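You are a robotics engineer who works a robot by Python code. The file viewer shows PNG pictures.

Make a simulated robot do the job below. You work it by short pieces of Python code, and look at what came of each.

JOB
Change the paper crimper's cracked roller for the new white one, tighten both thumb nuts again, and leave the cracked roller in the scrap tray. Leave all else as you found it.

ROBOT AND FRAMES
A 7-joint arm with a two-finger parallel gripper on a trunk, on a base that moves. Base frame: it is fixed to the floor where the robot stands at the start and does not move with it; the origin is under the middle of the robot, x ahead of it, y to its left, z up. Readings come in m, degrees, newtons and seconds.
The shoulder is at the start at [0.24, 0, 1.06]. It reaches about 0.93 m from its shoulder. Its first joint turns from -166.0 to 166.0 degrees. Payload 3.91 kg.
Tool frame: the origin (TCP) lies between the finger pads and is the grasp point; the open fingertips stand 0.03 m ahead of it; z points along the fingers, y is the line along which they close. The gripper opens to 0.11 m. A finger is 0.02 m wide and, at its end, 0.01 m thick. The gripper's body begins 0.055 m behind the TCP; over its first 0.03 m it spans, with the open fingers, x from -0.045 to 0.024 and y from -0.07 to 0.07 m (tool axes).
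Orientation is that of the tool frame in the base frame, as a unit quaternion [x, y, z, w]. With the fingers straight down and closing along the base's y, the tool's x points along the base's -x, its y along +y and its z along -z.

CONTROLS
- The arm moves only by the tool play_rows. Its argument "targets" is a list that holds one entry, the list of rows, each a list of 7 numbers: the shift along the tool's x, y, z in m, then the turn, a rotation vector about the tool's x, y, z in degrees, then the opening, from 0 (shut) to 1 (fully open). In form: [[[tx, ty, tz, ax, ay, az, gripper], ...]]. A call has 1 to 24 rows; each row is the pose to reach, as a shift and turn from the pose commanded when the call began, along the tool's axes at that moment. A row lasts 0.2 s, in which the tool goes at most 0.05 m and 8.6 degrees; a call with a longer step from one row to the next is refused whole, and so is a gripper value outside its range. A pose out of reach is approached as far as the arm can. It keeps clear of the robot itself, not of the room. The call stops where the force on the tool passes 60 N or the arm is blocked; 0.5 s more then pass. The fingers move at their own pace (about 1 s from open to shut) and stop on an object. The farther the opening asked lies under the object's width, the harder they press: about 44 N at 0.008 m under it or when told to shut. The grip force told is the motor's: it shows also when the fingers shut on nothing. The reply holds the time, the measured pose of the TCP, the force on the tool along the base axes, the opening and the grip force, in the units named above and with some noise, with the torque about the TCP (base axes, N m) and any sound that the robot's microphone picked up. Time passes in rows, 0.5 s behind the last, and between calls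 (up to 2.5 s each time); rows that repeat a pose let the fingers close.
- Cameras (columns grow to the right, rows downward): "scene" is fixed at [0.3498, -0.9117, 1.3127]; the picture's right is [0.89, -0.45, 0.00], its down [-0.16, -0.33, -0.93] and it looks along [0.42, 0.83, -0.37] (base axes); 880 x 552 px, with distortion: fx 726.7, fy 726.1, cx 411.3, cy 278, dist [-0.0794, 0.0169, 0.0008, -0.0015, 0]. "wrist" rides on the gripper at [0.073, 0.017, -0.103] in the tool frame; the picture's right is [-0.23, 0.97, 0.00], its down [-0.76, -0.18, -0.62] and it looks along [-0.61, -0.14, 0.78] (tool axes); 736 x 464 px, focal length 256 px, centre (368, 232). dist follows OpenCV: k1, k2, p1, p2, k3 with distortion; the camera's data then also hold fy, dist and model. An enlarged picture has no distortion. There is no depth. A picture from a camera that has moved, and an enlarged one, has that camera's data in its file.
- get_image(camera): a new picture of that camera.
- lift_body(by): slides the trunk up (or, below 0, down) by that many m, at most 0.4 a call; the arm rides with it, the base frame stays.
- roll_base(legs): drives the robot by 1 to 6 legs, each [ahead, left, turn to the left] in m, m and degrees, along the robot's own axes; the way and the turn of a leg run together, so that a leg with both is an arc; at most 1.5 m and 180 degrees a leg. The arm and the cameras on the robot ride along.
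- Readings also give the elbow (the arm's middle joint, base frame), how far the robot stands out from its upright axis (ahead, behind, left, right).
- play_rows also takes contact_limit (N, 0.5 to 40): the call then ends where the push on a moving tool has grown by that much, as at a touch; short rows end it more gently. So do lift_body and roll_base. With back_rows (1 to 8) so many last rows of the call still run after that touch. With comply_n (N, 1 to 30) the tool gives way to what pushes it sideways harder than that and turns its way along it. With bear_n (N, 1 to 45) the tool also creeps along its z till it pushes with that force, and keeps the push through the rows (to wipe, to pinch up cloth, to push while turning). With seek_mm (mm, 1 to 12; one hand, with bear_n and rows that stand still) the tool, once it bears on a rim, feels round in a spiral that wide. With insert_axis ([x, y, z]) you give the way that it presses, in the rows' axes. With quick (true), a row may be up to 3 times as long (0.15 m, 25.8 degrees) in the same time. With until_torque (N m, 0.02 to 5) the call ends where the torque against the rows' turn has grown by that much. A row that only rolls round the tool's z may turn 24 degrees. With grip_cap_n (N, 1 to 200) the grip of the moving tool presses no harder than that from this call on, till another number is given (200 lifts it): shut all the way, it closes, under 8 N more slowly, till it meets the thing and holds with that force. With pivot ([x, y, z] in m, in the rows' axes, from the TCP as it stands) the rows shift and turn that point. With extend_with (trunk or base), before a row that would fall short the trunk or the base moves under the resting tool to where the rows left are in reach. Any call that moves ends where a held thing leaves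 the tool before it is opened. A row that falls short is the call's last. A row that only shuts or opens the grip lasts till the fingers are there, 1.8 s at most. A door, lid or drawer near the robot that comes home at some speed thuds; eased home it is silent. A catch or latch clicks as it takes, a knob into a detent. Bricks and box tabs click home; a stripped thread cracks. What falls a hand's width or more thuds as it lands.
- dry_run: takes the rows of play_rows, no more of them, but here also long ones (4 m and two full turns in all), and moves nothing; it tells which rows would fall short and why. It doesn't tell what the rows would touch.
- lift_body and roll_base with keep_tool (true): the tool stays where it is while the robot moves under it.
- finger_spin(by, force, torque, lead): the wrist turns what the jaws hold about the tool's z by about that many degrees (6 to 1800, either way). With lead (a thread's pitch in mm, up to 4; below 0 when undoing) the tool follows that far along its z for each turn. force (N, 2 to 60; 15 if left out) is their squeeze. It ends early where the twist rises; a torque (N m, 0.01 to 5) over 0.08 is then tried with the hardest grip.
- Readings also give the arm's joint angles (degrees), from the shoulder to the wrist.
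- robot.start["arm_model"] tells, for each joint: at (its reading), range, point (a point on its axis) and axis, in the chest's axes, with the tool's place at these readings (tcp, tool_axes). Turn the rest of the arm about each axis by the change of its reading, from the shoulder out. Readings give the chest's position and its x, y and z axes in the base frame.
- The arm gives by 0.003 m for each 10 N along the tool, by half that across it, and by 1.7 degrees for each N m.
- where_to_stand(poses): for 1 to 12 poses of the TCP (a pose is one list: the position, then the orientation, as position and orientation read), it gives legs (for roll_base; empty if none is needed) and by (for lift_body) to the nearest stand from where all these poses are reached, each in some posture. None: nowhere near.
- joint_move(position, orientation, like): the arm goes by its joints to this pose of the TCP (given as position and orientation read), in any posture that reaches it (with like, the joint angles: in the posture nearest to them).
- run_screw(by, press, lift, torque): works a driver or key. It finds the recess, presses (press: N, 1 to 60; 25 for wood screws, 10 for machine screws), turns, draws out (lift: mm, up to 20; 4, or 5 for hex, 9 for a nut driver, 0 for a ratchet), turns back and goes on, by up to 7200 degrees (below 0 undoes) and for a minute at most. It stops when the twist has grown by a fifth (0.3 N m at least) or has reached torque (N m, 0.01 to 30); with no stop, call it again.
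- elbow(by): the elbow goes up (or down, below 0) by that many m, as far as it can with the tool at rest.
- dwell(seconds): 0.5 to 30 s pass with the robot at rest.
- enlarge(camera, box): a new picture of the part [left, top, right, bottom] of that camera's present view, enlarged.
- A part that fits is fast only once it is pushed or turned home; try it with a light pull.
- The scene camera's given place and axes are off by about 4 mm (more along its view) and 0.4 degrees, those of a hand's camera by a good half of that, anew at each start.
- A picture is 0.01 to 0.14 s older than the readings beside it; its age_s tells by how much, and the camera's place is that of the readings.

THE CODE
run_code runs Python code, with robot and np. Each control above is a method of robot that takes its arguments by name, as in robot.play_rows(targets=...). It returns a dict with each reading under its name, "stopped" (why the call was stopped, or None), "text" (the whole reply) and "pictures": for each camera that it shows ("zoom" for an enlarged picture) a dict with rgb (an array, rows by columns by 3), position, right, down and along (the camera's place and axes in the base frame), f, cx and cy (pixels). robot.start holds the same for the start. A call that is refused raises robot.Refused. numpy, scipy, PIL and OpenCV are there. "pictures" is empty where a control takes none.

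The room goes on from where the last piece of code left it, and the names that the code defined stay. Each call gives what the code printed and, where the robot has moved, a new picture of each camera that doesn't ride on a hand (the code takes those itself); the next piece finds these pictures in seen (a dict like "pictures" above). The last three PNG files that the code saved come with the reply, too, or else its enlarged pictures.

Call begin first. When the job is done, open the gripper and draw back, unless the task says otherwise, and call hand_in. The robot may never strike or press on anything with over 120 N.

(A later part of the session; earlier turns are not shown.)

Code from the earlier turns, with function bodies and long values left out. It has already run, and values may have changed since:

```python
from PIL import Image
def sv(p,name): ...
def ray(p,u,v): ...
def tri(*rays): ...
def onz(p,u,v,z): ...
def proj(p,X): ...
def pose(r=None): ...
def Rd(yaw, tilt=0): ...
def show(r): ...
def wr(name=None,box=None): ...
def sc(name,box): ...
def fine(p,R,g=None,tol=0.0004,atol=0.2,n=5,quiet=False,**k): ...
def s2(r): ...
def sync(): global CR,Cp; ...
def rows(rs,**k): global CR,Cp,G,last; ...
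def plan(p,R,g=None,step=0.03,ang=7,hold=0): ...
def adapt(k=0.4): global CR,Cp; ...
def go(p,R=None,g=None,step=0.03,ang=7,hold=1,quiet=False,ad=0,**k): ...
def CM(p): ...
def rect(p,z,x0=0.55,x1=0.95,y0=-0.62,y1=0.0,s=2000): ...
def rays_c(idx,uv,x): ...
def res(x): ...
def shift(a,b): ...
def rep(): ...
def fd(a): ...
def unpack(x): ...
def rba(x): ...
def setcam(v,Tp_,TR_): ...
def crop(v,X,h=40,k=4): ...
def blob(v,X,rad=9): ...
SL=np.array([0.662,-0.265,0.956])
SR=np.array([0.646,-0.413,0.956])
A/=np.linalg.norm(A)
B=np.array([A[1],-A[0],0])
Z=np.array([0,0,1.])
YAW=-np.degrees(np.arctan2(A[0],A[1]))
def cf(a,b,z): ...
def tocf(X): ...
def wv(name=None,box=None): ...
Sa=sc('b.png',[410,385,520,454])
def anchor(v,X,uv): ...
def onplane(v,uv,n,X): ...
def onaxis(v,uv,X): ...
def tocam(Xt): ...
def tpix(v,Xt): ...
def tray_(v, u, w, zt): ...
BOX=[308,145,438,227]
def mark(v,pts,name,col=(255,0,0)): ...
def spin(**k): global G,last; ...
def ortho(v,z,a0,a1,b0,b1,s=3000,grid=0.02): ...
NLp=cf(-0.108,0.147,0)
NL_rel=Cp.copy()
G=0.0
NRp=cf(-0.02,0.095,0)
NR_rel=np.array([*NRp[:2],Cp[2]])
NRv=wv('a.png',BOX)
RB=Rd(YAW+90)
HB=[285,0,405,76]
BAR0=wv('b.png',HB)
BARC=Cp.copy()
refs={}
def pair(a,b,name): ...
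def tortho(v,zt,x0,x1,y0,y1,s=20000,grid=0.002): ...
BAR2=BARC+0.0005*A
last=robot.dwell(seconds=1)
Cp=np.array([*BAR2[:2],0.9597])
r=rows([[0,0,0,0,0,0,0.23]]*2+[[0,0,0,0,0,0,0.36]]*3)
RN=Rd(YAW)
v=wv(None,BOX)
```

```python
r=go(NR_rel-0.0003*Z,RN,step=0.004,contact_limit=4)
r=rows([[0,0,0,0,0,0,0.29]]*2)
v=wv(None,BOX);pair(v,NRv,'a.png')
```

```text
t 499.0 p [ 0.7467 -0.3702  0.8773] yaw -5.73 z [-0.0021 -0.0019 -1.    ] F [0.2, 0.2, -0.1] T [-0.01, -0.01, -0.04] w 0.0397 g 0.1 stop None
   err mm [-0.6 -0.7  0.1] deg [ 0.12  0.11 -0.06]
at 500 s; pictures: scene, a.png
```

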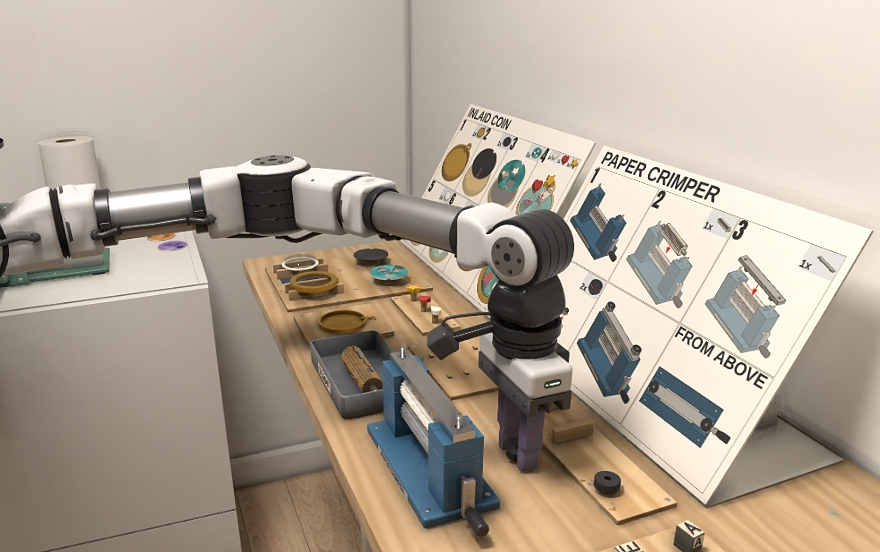

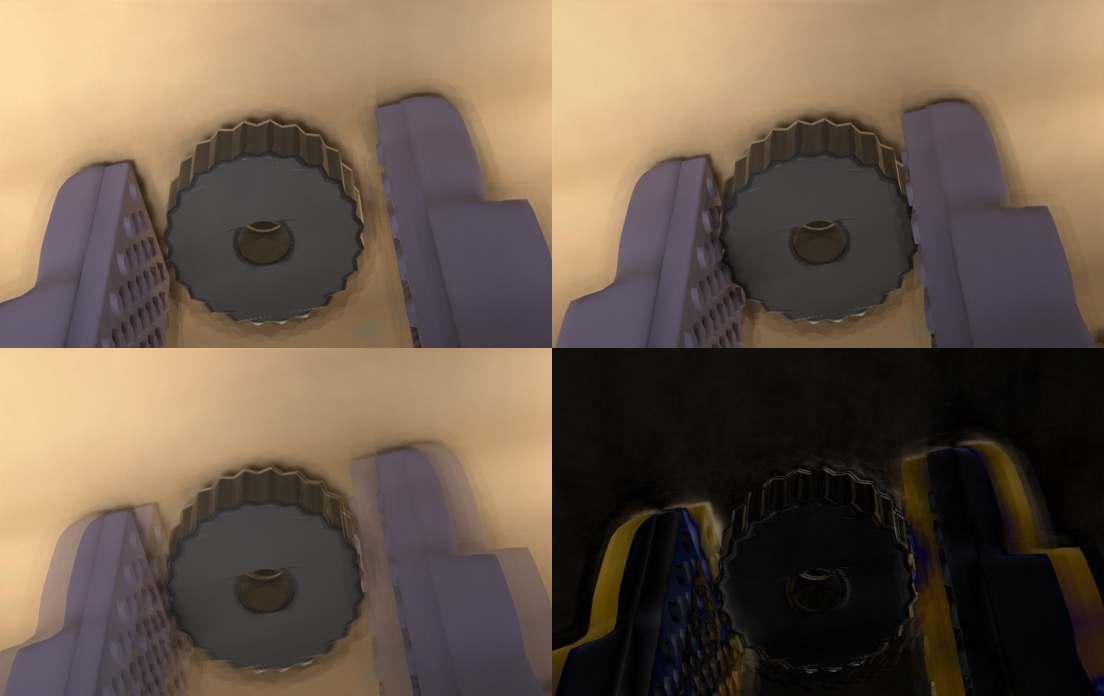

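```python
r=rows([[0,0,0,0,0,0,0.0]]*4);show(r)
c=Cp.copy()
go(c+0.012*Z,RN,step=0.004,contact_limit=8)
go(NRp+1.03*Z,RN,step=0.025)
NH=wv('a.png',BOX)
go(cf(-0.05,0.03,1.03),Rd(YAW+90),ang=8,ad=0.2)
RN2=Rd(YAW+180)
go([*SR[:2],1.03],RN2,ang=8,ad=0.2)
r=go([*SR[:2],1.02],RN2,ad=0.2);print(r['joint angles'])
BOX2=[308,125,438,207]
v=wv(None,BOX2); mark(v,tpix(v,[0,0,v['T'][0][2]-SR[2]]),'b.png')
Image.fromarray(np.hstack([tortho(NH,0.0182,-0.016,0.016,-0.016,0.016,15000),tortho(v,v['T'][0][2]-SR[2],-0.016,0.016,-0.016,0.016,15000)])).save('c.png')
```

```text
t 501.4 p [ 0.7467 -0.3702  0.8773] yaw -5.73 z [-0.0021 -0.0019 -1.    ] F [1.0, 0.5, 0.0] T [0.0, -0.02, 0.04] w 0.0245 g 44.4 stop None
t 502.6 p [ 0.7477 -0.3699  0.8902] yaw -5.73 z [-0.0021 -0.0019 -1.    ] F [-1.2, 0.7, -0.4] T [0.02, 0.0, -0.01] w 0.0245 g 44.4 stop None
   err mm [ 0.4 -0.4  1. ] deg [ 0.12  0.11 -0.06]
t 504.3 p [ 0.7462 -0.3714  1.0303] yaw -5.84 z [-0.0021 -0.0019 -1.    ] F [-0.2, 0.2, 0.3] T [0.0, 0.02, -0.02] w 0.0245 g 43.9 stop None
   err mm [-1.1 -1.9  0.3] deg [0.12 0.11 0.05]
t 507.1 p [ 0.679  -0.3936  1.0309] yaw 84.25 z [-0.0043 -0.0012 -1.    ] F [0.6, -0.4, -1.1] T [0.01, -0.07, 0.0] w 0.0245 g 44.0 stop None
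   err mm [-0.6 -0.8  0.9] deg [-0.24  0.09 -0.04]
t 509.8 p [ 0.6474 -0.4134  1.0289] yaw 174.16 z [-0.0041 -0.0018 -1.    ] F [-0.1, -0.5, 0.7] T [0.01, 0.01, 0.01] w 0.0245 g 44.4 stop None
   err mm [ 0.1  0.1 -1.1] deg [-0.13 -0.22  0.05]
t 510.4 p [ 0.6481 -0.4141  1.0184] yaw 173.93 z [-0.0059  0.0023 -1.    ] F [0.2, -0.7, -0.2] T [-0.01, 0.0, -0.01] w 0.0245 g 43.8 stop None
   err mm [ 0.8 -0.6 -1.6] deg [ 0.1  -0.35  0.28]
[4.7, 113.2, 93.3, 77.7, 66.4, 92.0, -76.2]
at 510 s; pictures: scene, a.png, b.png, c.png
```

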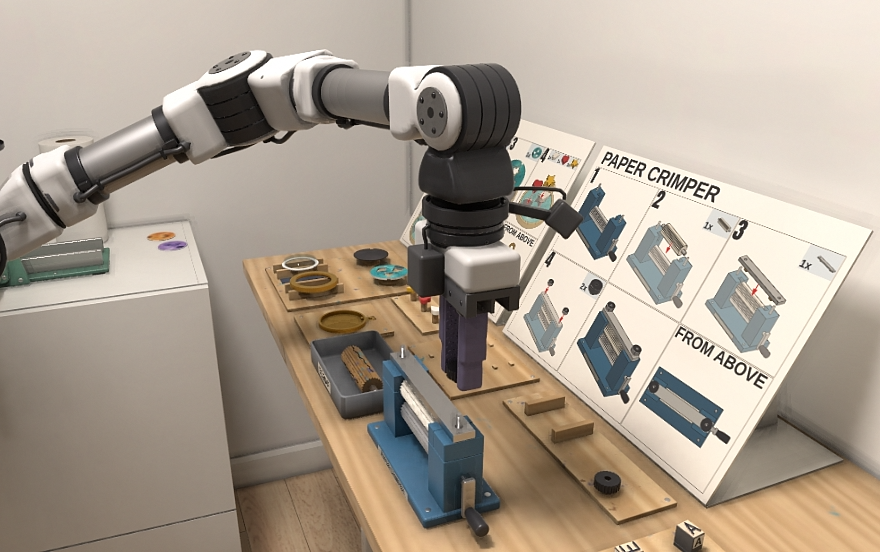

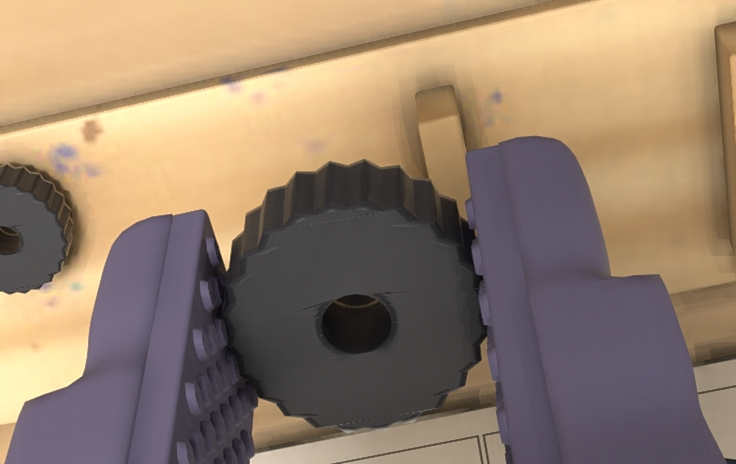

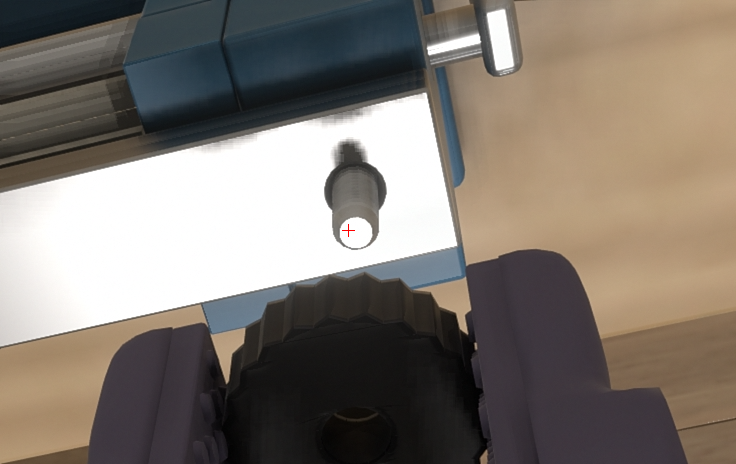

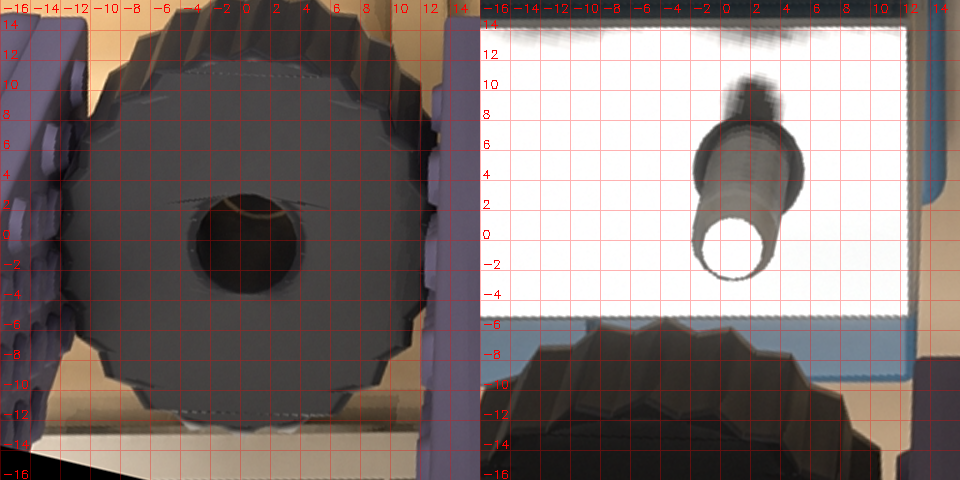

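```python
adapt(0.4); 
r=go([*SR[:2],0.990],RN2,step=0.003,contact_limit=3)
s_=sc('a.png',[410,375,520,444])
if not r['stopped']:
    r=go([*SR[:2],0.974],RN2,step=0.0007,hold=0,contact_limit=3.5)
last=robot.dwell(seconds=1);print(last['position'],last['mean force'],last['wrist_torque'])
v=wv('b.png',BOX); s_=sc('c.png',[410,375,520,444])
```

```text
t 512.8 p [ 0.6461 -0.4132  0.9911] yaw 174.27 z [ 0. -0. -1.] F [-0.1, 0.5, -0.1] T [0.02, -0.01, -0.03] w 0.0245 g 43.8 stop None
   err mm [-1.2  0.3  1.1] deg [-0.    0.   -0.06]
t 518.1 p [ 0.6467 -0.4132  0.9766] yaw 174.16 z [ 0.0001  0.002  -1.    ] F [-0.6, -1.4, -0.5] T [-0.03, 0.02, -0.02] w 0.0245 g 44.1 stop stopped in row 23: the force on the tool changed by as much as was asked; the commanded pose now lies on the row's line, as far along as the tool got
   err mm [-0.6  0.3  2.6] deg [ 0.11 -0.01  0.05]
[0.6467, -0.4132, 0.9766] [-0.86, -1.82, -0.12] [-0.02, -0.01, 0.02]
at 519 s; pictures: scene, a.png, b.png, c.png
```

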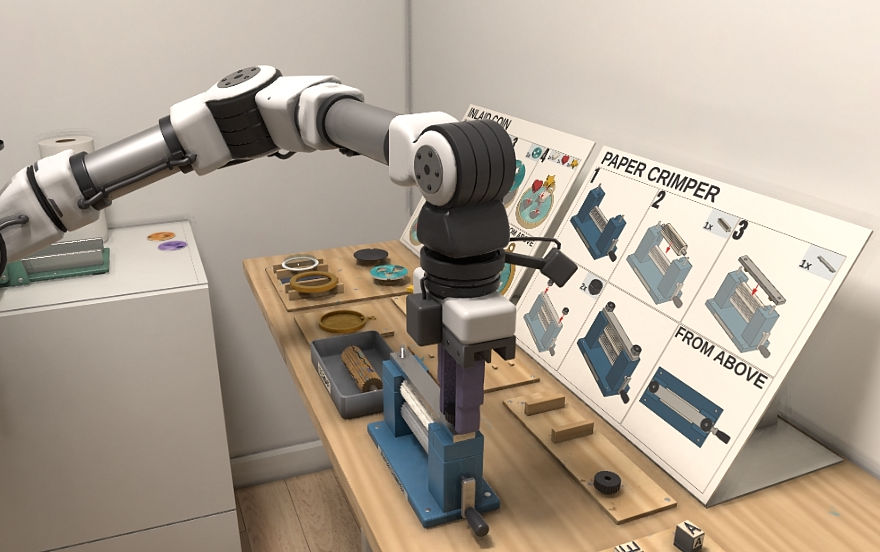

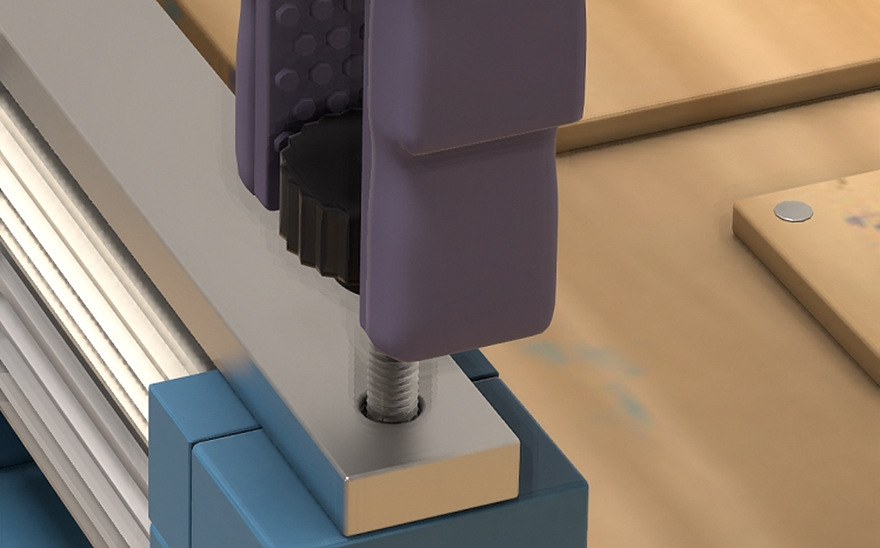

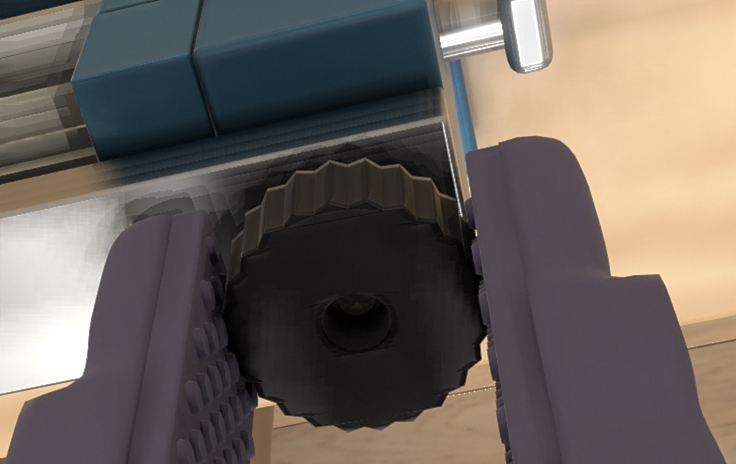

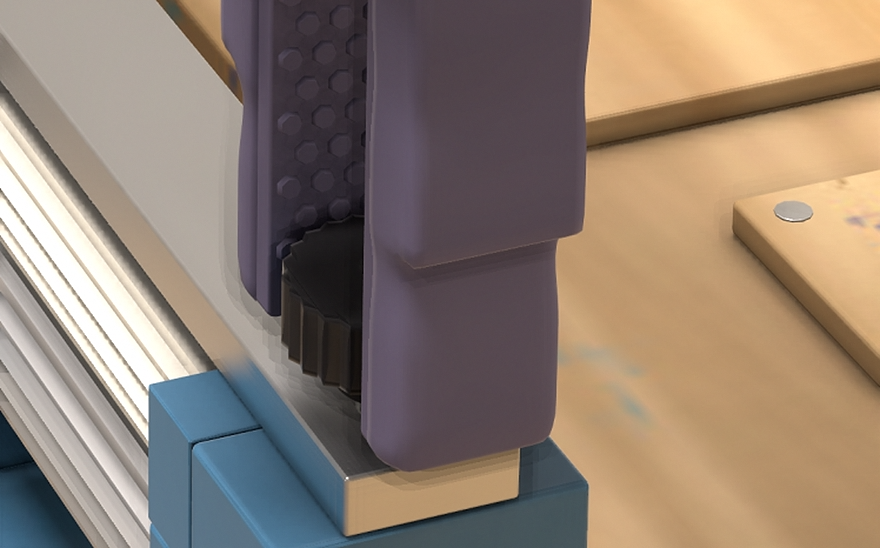

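```python
Cp=np.array([*SR[:2],0.9765]);CR=RN2
r=rows([[0,0,0.0008,0,0,0,0]]*3);print(r['mean force'])
for k in range(3):
    r=rows([[0,0,0.001*12*i/360,0,0,12*i,0] for i in range(1,7)]+[[0,0,0.0002,0,0,72,0]]*2,until_torque=0.15);show(r);print('   ',r.get('mean force'),r['joint angles'][-1])
    if r['stopped']: break
v=wv('b.png',BOX); s_=sc('c.png',[410,375,520,444])
```

```text
[-0.8, -2.86, 1.7]
t 521.5 p [ 0.6468 -0.4131  0.9763] yaw 102.34 z [ 0.0016 -0.0013 -1.    ] F [-0.3, -3.4, 2.6] T [-0.02, 0.05, 0.02] w 0.0245 g 43.3 stop None
    [-1.0, -3.48, 2.07] -7.5
t 523.2 p [ 0.6469 -0.4132  0.9761] yaw 30.16 z [ 0.  0. -1.] F [-0.3, -1.0, 2.8] T [-0.08, 0.04, -0.01] w 0.0245 g 44.1 stop None
    [-0.1, -2.22, 2.64] 63.9
t 524.9 p [ 0.6467 -0.4131  0.9774] yaw -41.84 z [ 0.0012 -0.0026 -1.    ] F [-0.9, -4.4, 2.1] T [0.18, -0.01, -0.01] w 0.0245 g 43.9 stop None
    [-0.23, -3.73, 3.33] 135.4
at 525 s; pictures: scene, b.png, c.png
```

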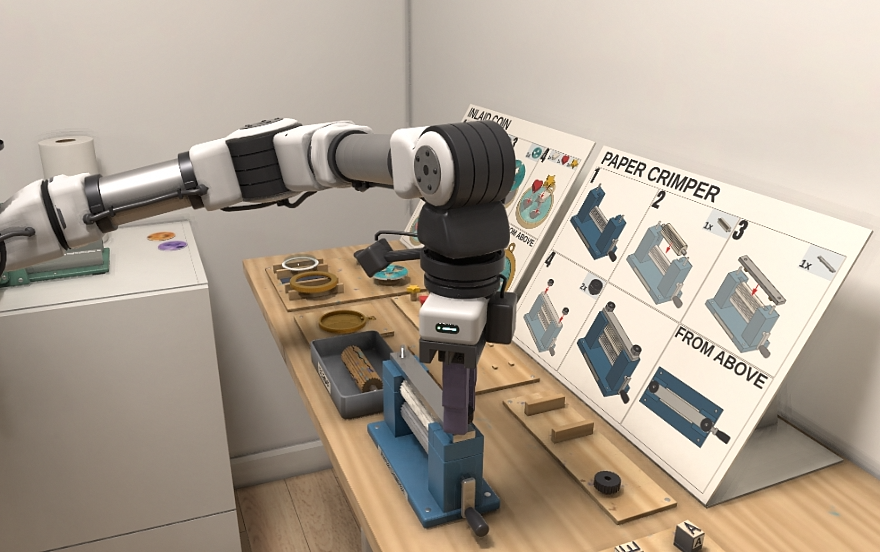

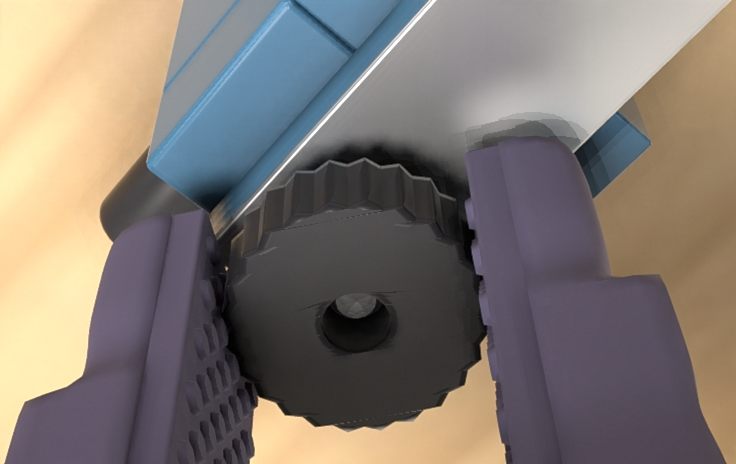

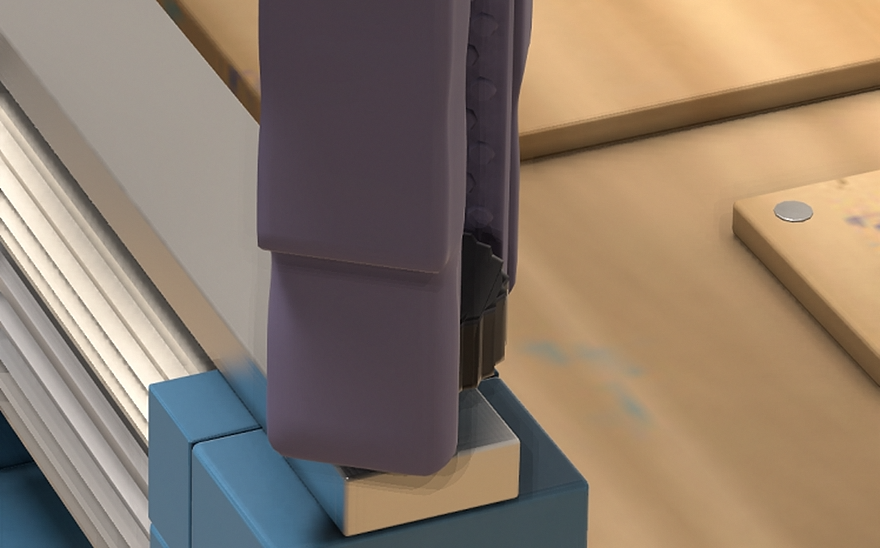

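```python
go(Cp+np.array([0,-0.0005,0.0008]),CR,hold=3,quiet=True);print(last['mean force'])
c=Cp.copy()
go(c+0.0015*Z,CR,hold=3,quiet=True);print('pull',last['mean force'])
go(c,CR,hold=3,quiet=True);print(last['mean force'])
r=spin(by=720,force=20,lead=1)
v=wv('b.png',BOX); s_=sc('c.png',[410,375,520,444])
```

```text
[-0.27, -1.52, 2.34]
pull [-0.46, -0.76, -1.42]
[-0.19, -0.06, -0.55]
t 573.8 p [ 0.6479 -0.4142  0.9734] yaw -41.84 z [ 0.0009 -0.0089 -1.    ] F [-0.1, 0.2, 0.1] T [0.0, -0.01, 0.01] w 0.0391 g 0.1 stop None
['mean force: [0.16, 0.19, -0.3]', 'joint angles: [3.7, 100.3, 84.1, 81.6, 80.6, 96.6, 135.3]', 'fingers rolled: 720.0', 'strokes: 5']
at 574 s; pictures: scene, b.png, c.png
```

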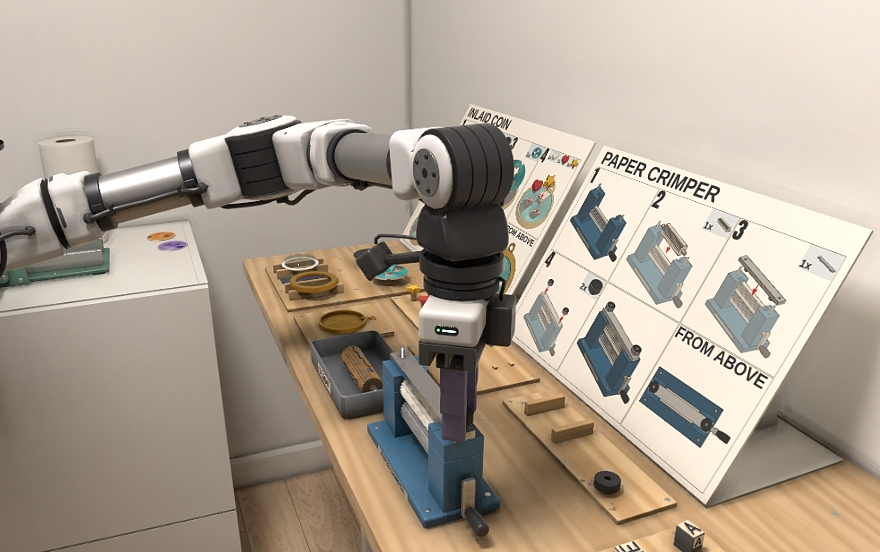

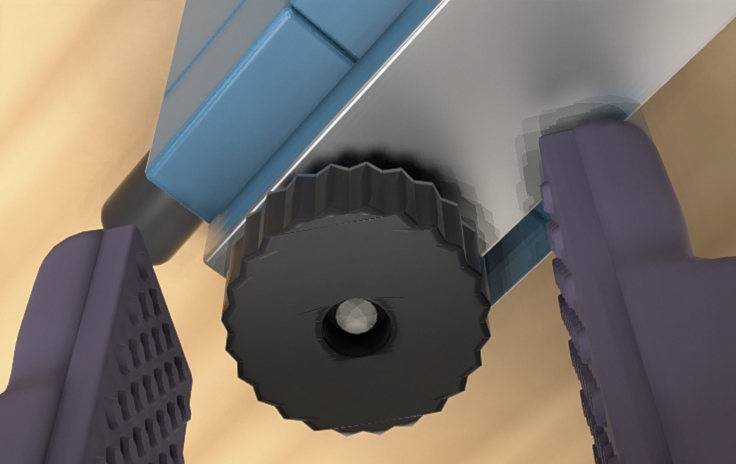

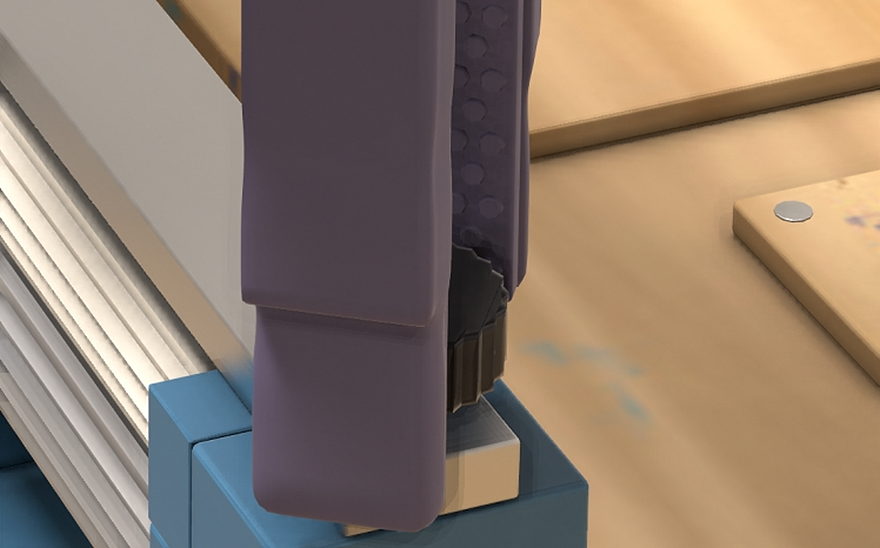

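```python
r=rows([[0,0,-0.0006,0,0,0,G]]*2)
r=spin(by=900,force=20,lead=1)
v=wv('b.png',BOX); s_=sc('c.png',[410,375,520,444])
```

```text
t 635.9 p [ 0.6473 -0.4138  0.9735] yaw 30.49 z [-0.013  -0.0056 -0.9999] F [0.6, 0.3, -0.4] T [-0.01, -0.02, -0.02] w 0.0394 g 0.0 stop it turns too hard, or the strokes slip, at about 0.36 N m
['mean force: [0.1, 0.05, 0.19]', 'joint angles: [3.7, 103.4, 87.8, 81.1, 76.5, 93.8, 64.0]', 'fingers rolled: 648.0', 'strokes: 7', 'stopped: it turns too hard, or the strokes slip, at about 0.36 N m']
at 636 s; pictures: scene, b.png, c.png
```

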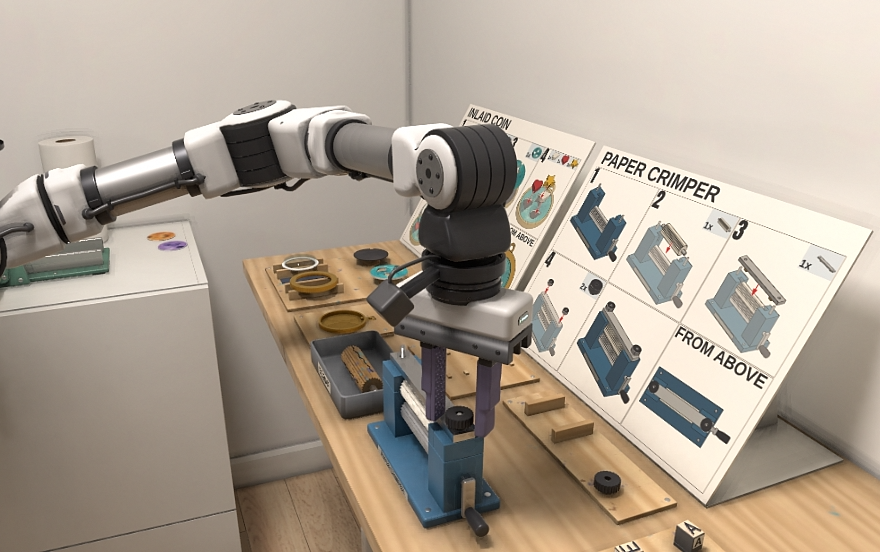

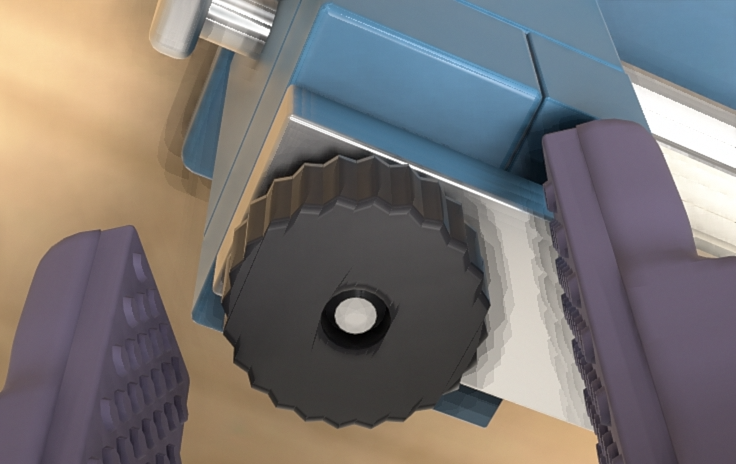

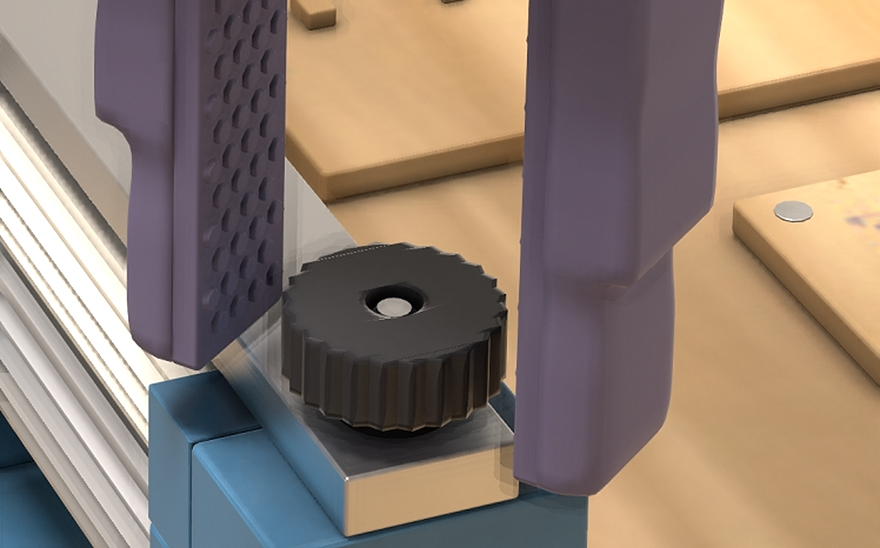

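```python
go([*Cp[:2],1.0],CR,step=0.008,contact_limit=5)
go([*SR[:2],1.03],Rd(20),ad=0.3,g=0.36)
go(cf(-0.09,0.10,1.03),RN,ad=0.3)
go(NLp+0.95*Z,RN,ad=0.3,step=0.02)
r=go(NLp+0.91*Z,RN,ad=0.3,step=0.015);print(r['joint angles'])
Sa_n=sc('c.png',[410,385,520,454]); pair(Sa_n,Sa,'c.png')
v=wv(None,BOX); mark(v,tpix(v,[0,0,v['T'][0][2]-(NL_rel[2]-0.0182)]),'b.png')
```

```text
t 637.4 p [ 0.6471 -0.4128  0.9993] yaw 30.49 z [-0.011  -0.0051 -0.9999] F [0.6, -0.7, -0.1] T [-0.01, -0.04, -0.01] w 0.0394 g 0.0 stop None
   err mm [-0.2  1.  -0.7] deg [ 0.03 -0.11  0.  ]
t 638.1 p [ 0.6466 -0.4118  1.0302] yaw 20.04 z [ 0.0007 -0.0039 -1.    ] F [0.5, 0.3, -0.2] T [0.01, -0.02, -0.01] w 0.0394 g 0.0 stop None
   err mm [-0.7  1.7  0.2] deg [ 0.23  0.04 -0.04]
t 639.7 p [ 0.7459 -0.4394  1.0289] yaw -5.84 z [ 0.002  -0.0001 -1.    ] F [-0.7, 0.9, -0.8] T [0.0, 0.01, -0.02] w 0.0394 g 0.1 stop None
   err mm [ 0.7  0.2 -1.1] deg [-0.01 -0.11  0.05]
t 641.7 p [ 0.7884 -0.4617  0.9501] yaw -5.84 z [ 0.002  -0.0001 -1.    ] F [-0.3, -1.1, 0.7] T [0.04, -0.02, 0.02] w 0.0394 g 0.1 stop None
   err mm [-1.7  0.6  0.1] deg [-0.01 -0.11  0.05]
t 642.8 p [ 0.7911 -0.4621  0.9096] yaw -5.85 z [ 0.0019 -0.0021 -1.    ] F [1.5, 0.1, 0.3] T [0.03, 0.01, -0.02] w 0.0394 g 0.1 stop None
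   err mm [ 1.   0.2 -0.4] deg [ 0.11 -0.12  0.05]
[30.3, 95.4, 95.6, 19.3, 83.0, 93.1, 136.3]
at 643 s; pictures: scene, c.png, b.png
```

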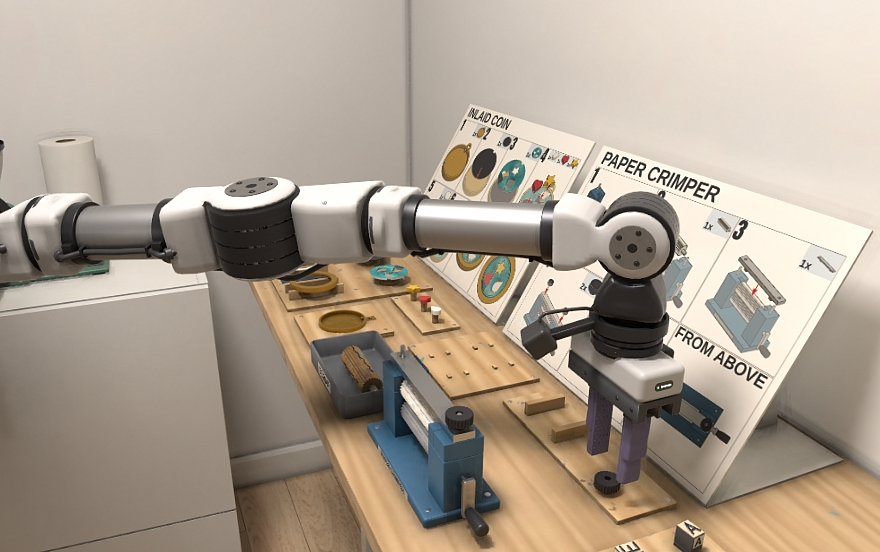

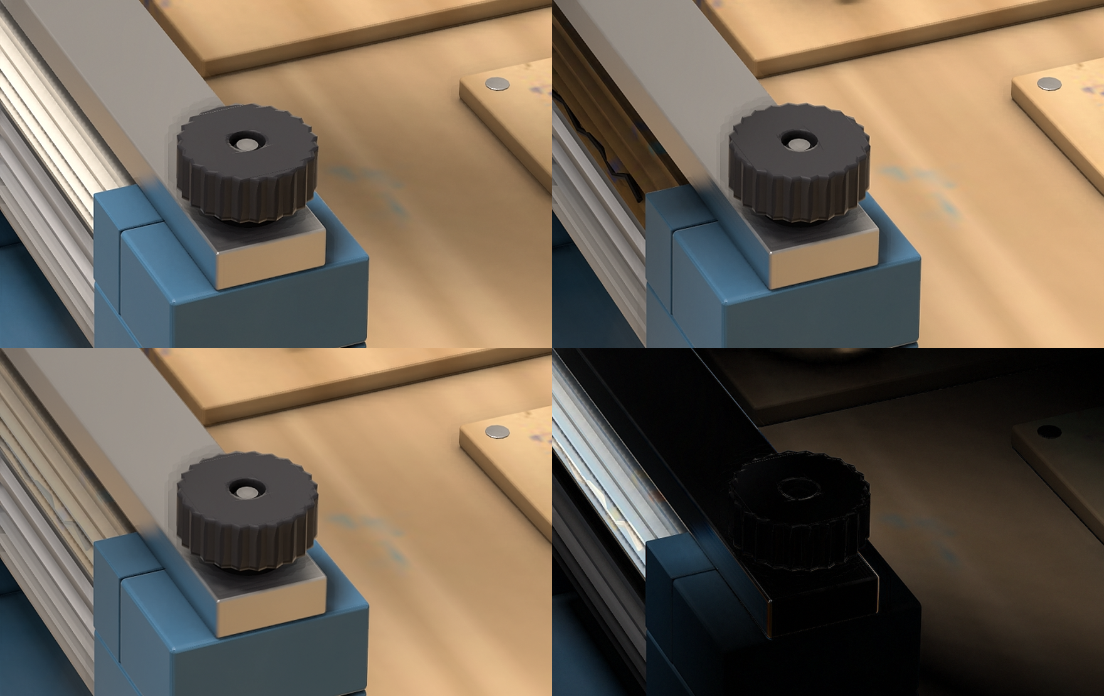

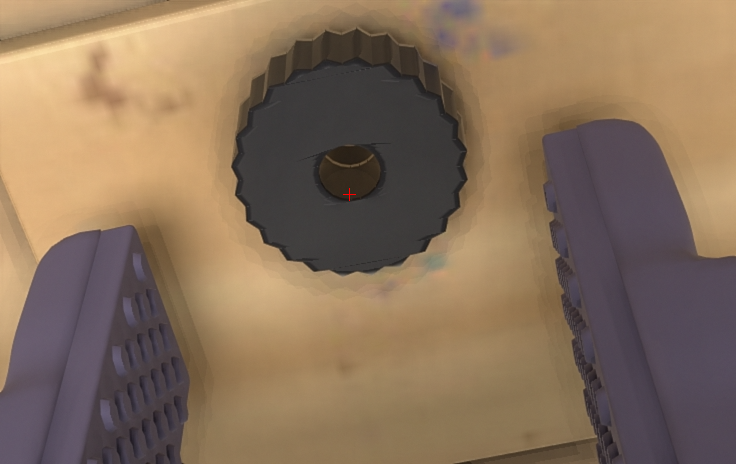

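```python
tgt=NL_rel-0.0015*B
go(np.array([*tgt[:2],0.90]),RN,step=0.005)
r=go(tgt,RN,step=0.004,contact_limit=4)
r=rows([[0,0,0,0,0,0,0.30]]*2)
v=wv(None,BOX);pair(v,NRv,'a.png'); s_=sc('b.png',[560,440,670,509])
```

```text
t 643.8 p [ 0.7888 -0.4614  0.8994] yaw -5.96 z [ 0.0018 -0.0041 -1.    ] F [-0.5, -0.2, 0.2] T [0.02, -0.02, 0.03] w 0.0394 g 0.1 stop None
   err mm [ 0.2  0.7 -0.6] deg [ 0.22 -0.13  0.17]
t 645.2 p [ 0.7894 -0.4631  0.8834] yaw -5.84 z [-0.0001 -0.002  -1.    ] F [-0.4, -0.3, 0.3] T [-0.02, -0.01, -0.02] w 0.0394 g 0.1 stop None
   err mm [ 0.8 -1.   0.6] deg [ 0.11 -0.01  0.05]
at 646 s; pictures: scene, a.png, b.png
```

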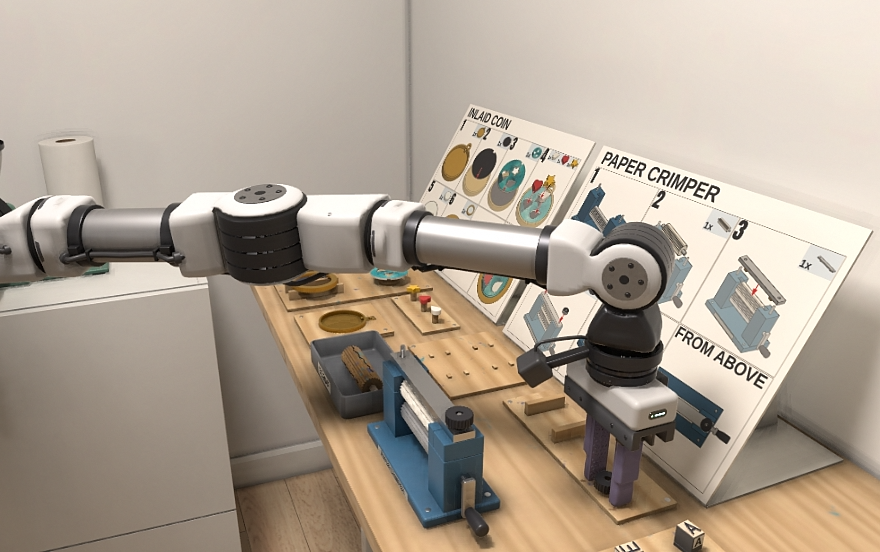

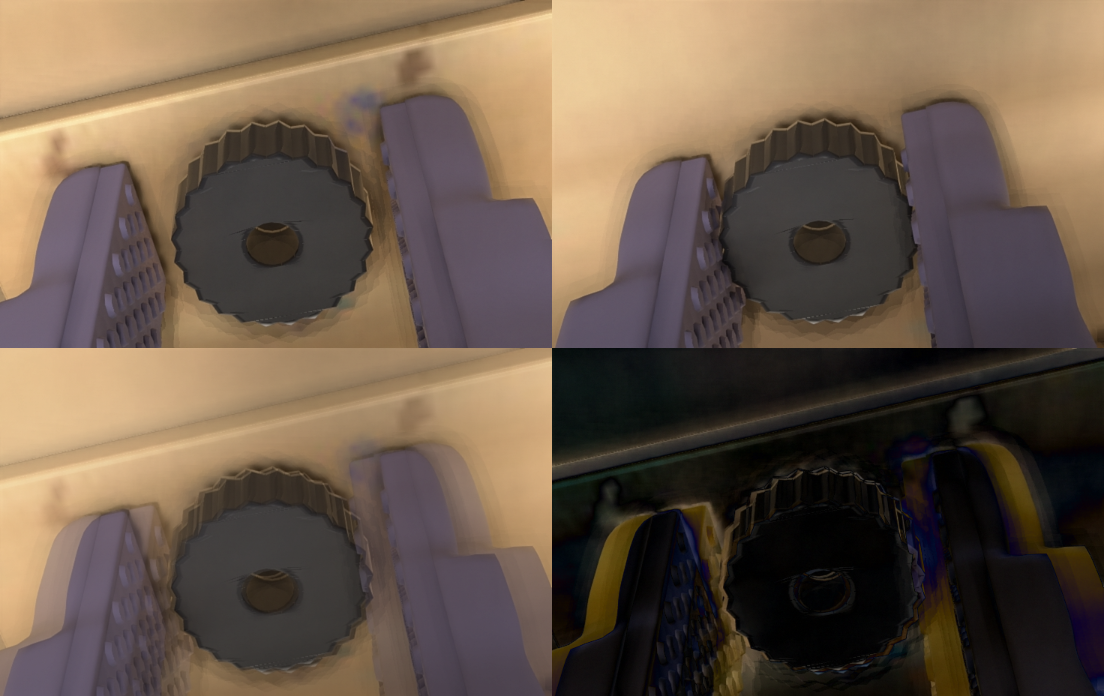

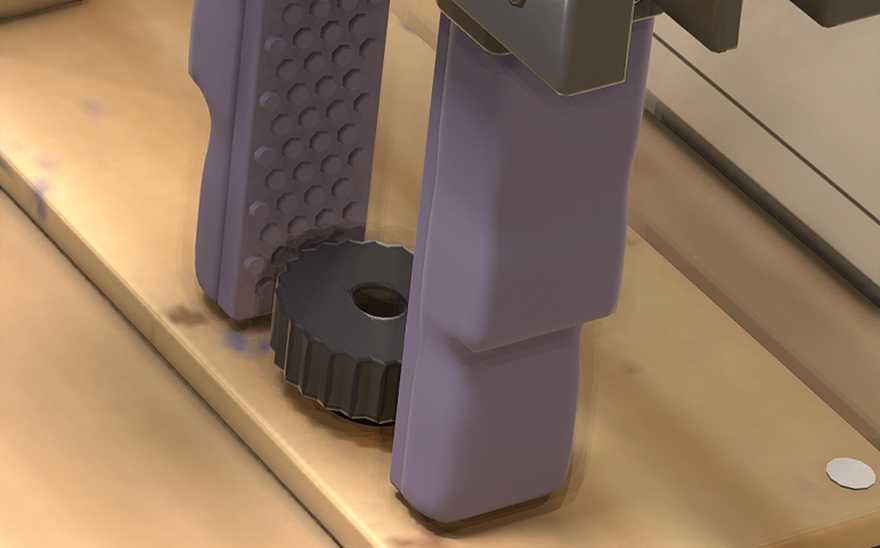

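```python
r=rows([[0,0.0004,0,0,0,0,0.26]]*2)
r=rows([[0,0,0,0,0,0,0.0]]*4);show(r)
c=Cp.copy()
go(c+0.012*Z,RN,step=0.004,contact_limit=8)
go(c+0.05*Z,RN,step=0.02)
go(cf(-0.09,0.11,1.03),RN,step=0.025,ad=0.2)
NH=wv(None,BOX)
go(cf(0.0,0.04,1.03),Rd(YAW+90),ang=8,ad=0.3)
go([*SL[:2],1.03],RN2,ang=8,ad=0.3)
r=go([*SL[:2],1.02],RN2,ad=0.3);print(r['joint angles'])
v=wv(None,BOX2); mark(v,tpix(v,[0,0,v['T'][0][2]-SL[2]]),'b.png')
Image.fromarray(np.hstack([tortho(NH,0.0182,-0.016,0.016,-0.016,0.016,15000),tortho(v,v['T'][0][2]-SL[2],-0.016,0.016,-0.016,0.016,15000)])).save('c.png')
```

```text
t 648.7 p [ 0.7885 -0.4622  0.8828] yaw -5.96 z [ 0.0019 -0.0021 -1.    ] F [-0.3, 0.7, 0.3] T [0.0, 0.0, -0.02] w 0.0249 g 44.0 stop None
t 649.9 p [ 0.7904 -0.4628  0.8948] yaw -5.96 z [ 0.0019 -0.0021 -1.    ] F [-0.3, 0.3, 0.1] T [0.0, 0.04, 0.02] w 0.0249 g 43.9 stop None
   err mm [ 1.7 -1.1  0. ] deg [ 0.11 -0.12  0.17]
t 650.9 p [ 0.7895 -0.4616  0.9344] yaw -5.96 z [ 0.0019 -0.0021 -1.    ] F [-1.7, 0.8, 0.2] T [-0.05, -0.01, 0.01] w 0.0249 g 44.2 stop None
   err mm [0.8 0.1 1.6] deg [ 0.11 -0.12  0.17]
t 652.5 p [ 0.7549 -0.4402  1.0311] yaw -5.73 z [ 0.004  -0.0002 -1.    ] F [0.9, 0.1, -0.7] T [-0.02, 0.03, 0.0] w 0.0249 g 44.0 stop None
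   err mm [-0.2  0.4  1.1] deg [-0.01 -0.23 -0.06]
t 655.2 p [ 0.6954 -0.3456  1.0308] yaw 84.16 z [ 0.0001  0.0028 -1.    ] F [-1.2, -0.2, -0.8] T [0.01, 0.0, -0.07] w 0.0249 g 43.9 stop None
   err mm [ 0.8 -1.6  0.8] deg [-0.01 -0.16  0.05]
t 658.0 p [ 0.6625 -0.2666  1.0299] yaw 174.27 z [-0.0001 -0.002  -1.    ] F [-0.6, -0.4, -0.1] T [0.02, -0.01, 0.02] w 0.0249 g 44.0 stop None
   err mm [ 0.3 -0.1 -0.1] deg [-0.11  0.01 -0.06]
t 658.6 p [ 0.6622 -0.2676  1.0202] yaw 174.16 z [-0.0001 -0.002  -1.    ] F [0.5, 0.3, -0.6] T [0.0, 0.0, -0.02] w 0.0249 g 44.0 stop None
   err mm [-0.  -1.1  0.2] deg [-0.11  0.01  0.05]
[-19.8, 110.2, 83.0, 97.9, 69.1, 93.6, -74.1]
at 659 s; pictures: scene, b.png, c.png
```

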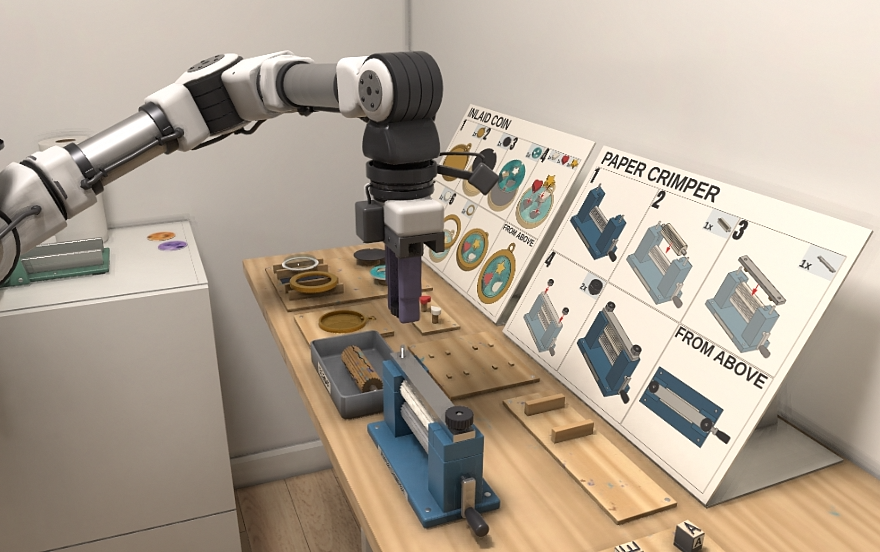

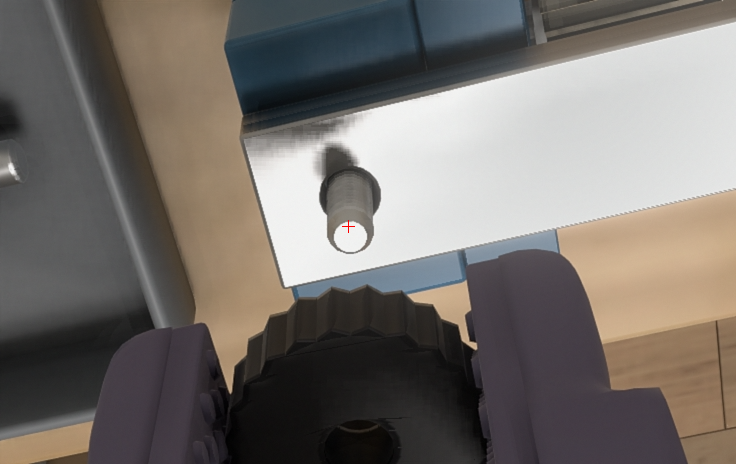

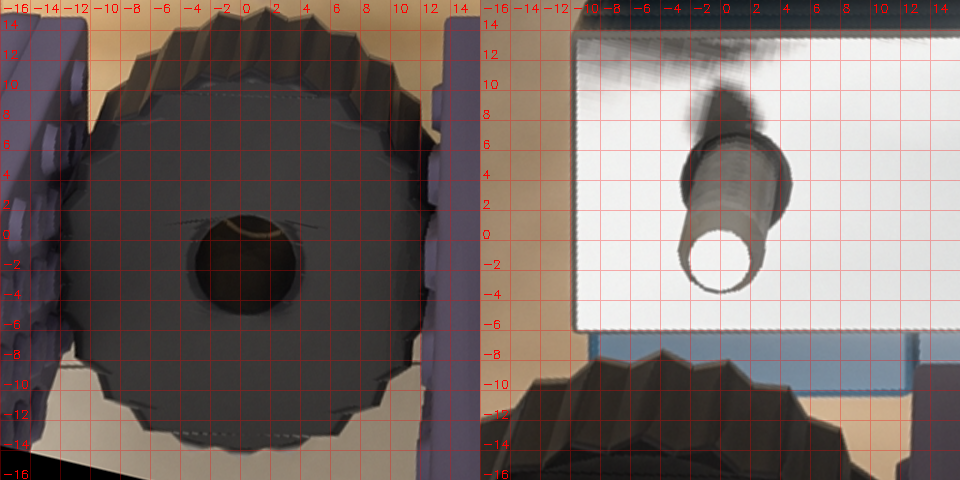

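```python
c=np.array([*Cp[:2],0])
r=go(c+0.990*Z,RN2,step=0.003,contact_limit=3)
s_=sc('a.png',[350,310,460,379])
if not r['stopped']:
    r=go(c+0.974*Z,RN2,step=0.0007,hold=0,contact_limit=3.5)
last=robot.dwell(seconds=1);print(last['position'],last['mean force'],last['wrist_torque'])
v=wv('b.png',BOX); s_=sc('c.png',[350,310,460,379])
```

```text
t 661.1 p [ 0.6632 -0.2667  0.9895] yaw 173.93 z [ 0.0019 -0.0021 -1.    ] F [-0.7, -1.2, -0.7] T [-0.01, -0.04, -0.05] w 0.0249 g 44.0 stop None
   err mm [ 1.   0.1 -0.5] deg [-0.11  0.12  0.28]
t 666.5 p [ 0.6622 -0.2665  0.9767] yaw 173.93 z [ 0.0019 -0.0021 -1.    ] F [0.9, 0.8, 0.9] T [0.04, 0.0, 0.0] w 0.0249 g 43.8 stop stopped in row 23: the force on the tool changed by as much as was asked; the commanded pose now lies on the row's line, as far along as the tool got
   err mm [-0.   0.3  2.7] deg [-0.11  0.12  0.28]
[0.6622, -0.2665, 0.9767] [1.5, -1.19, 0.22] [0.01, -0.04, 0.01]
at 667 s; pictures: scene, a.png, b.png, c.png
```

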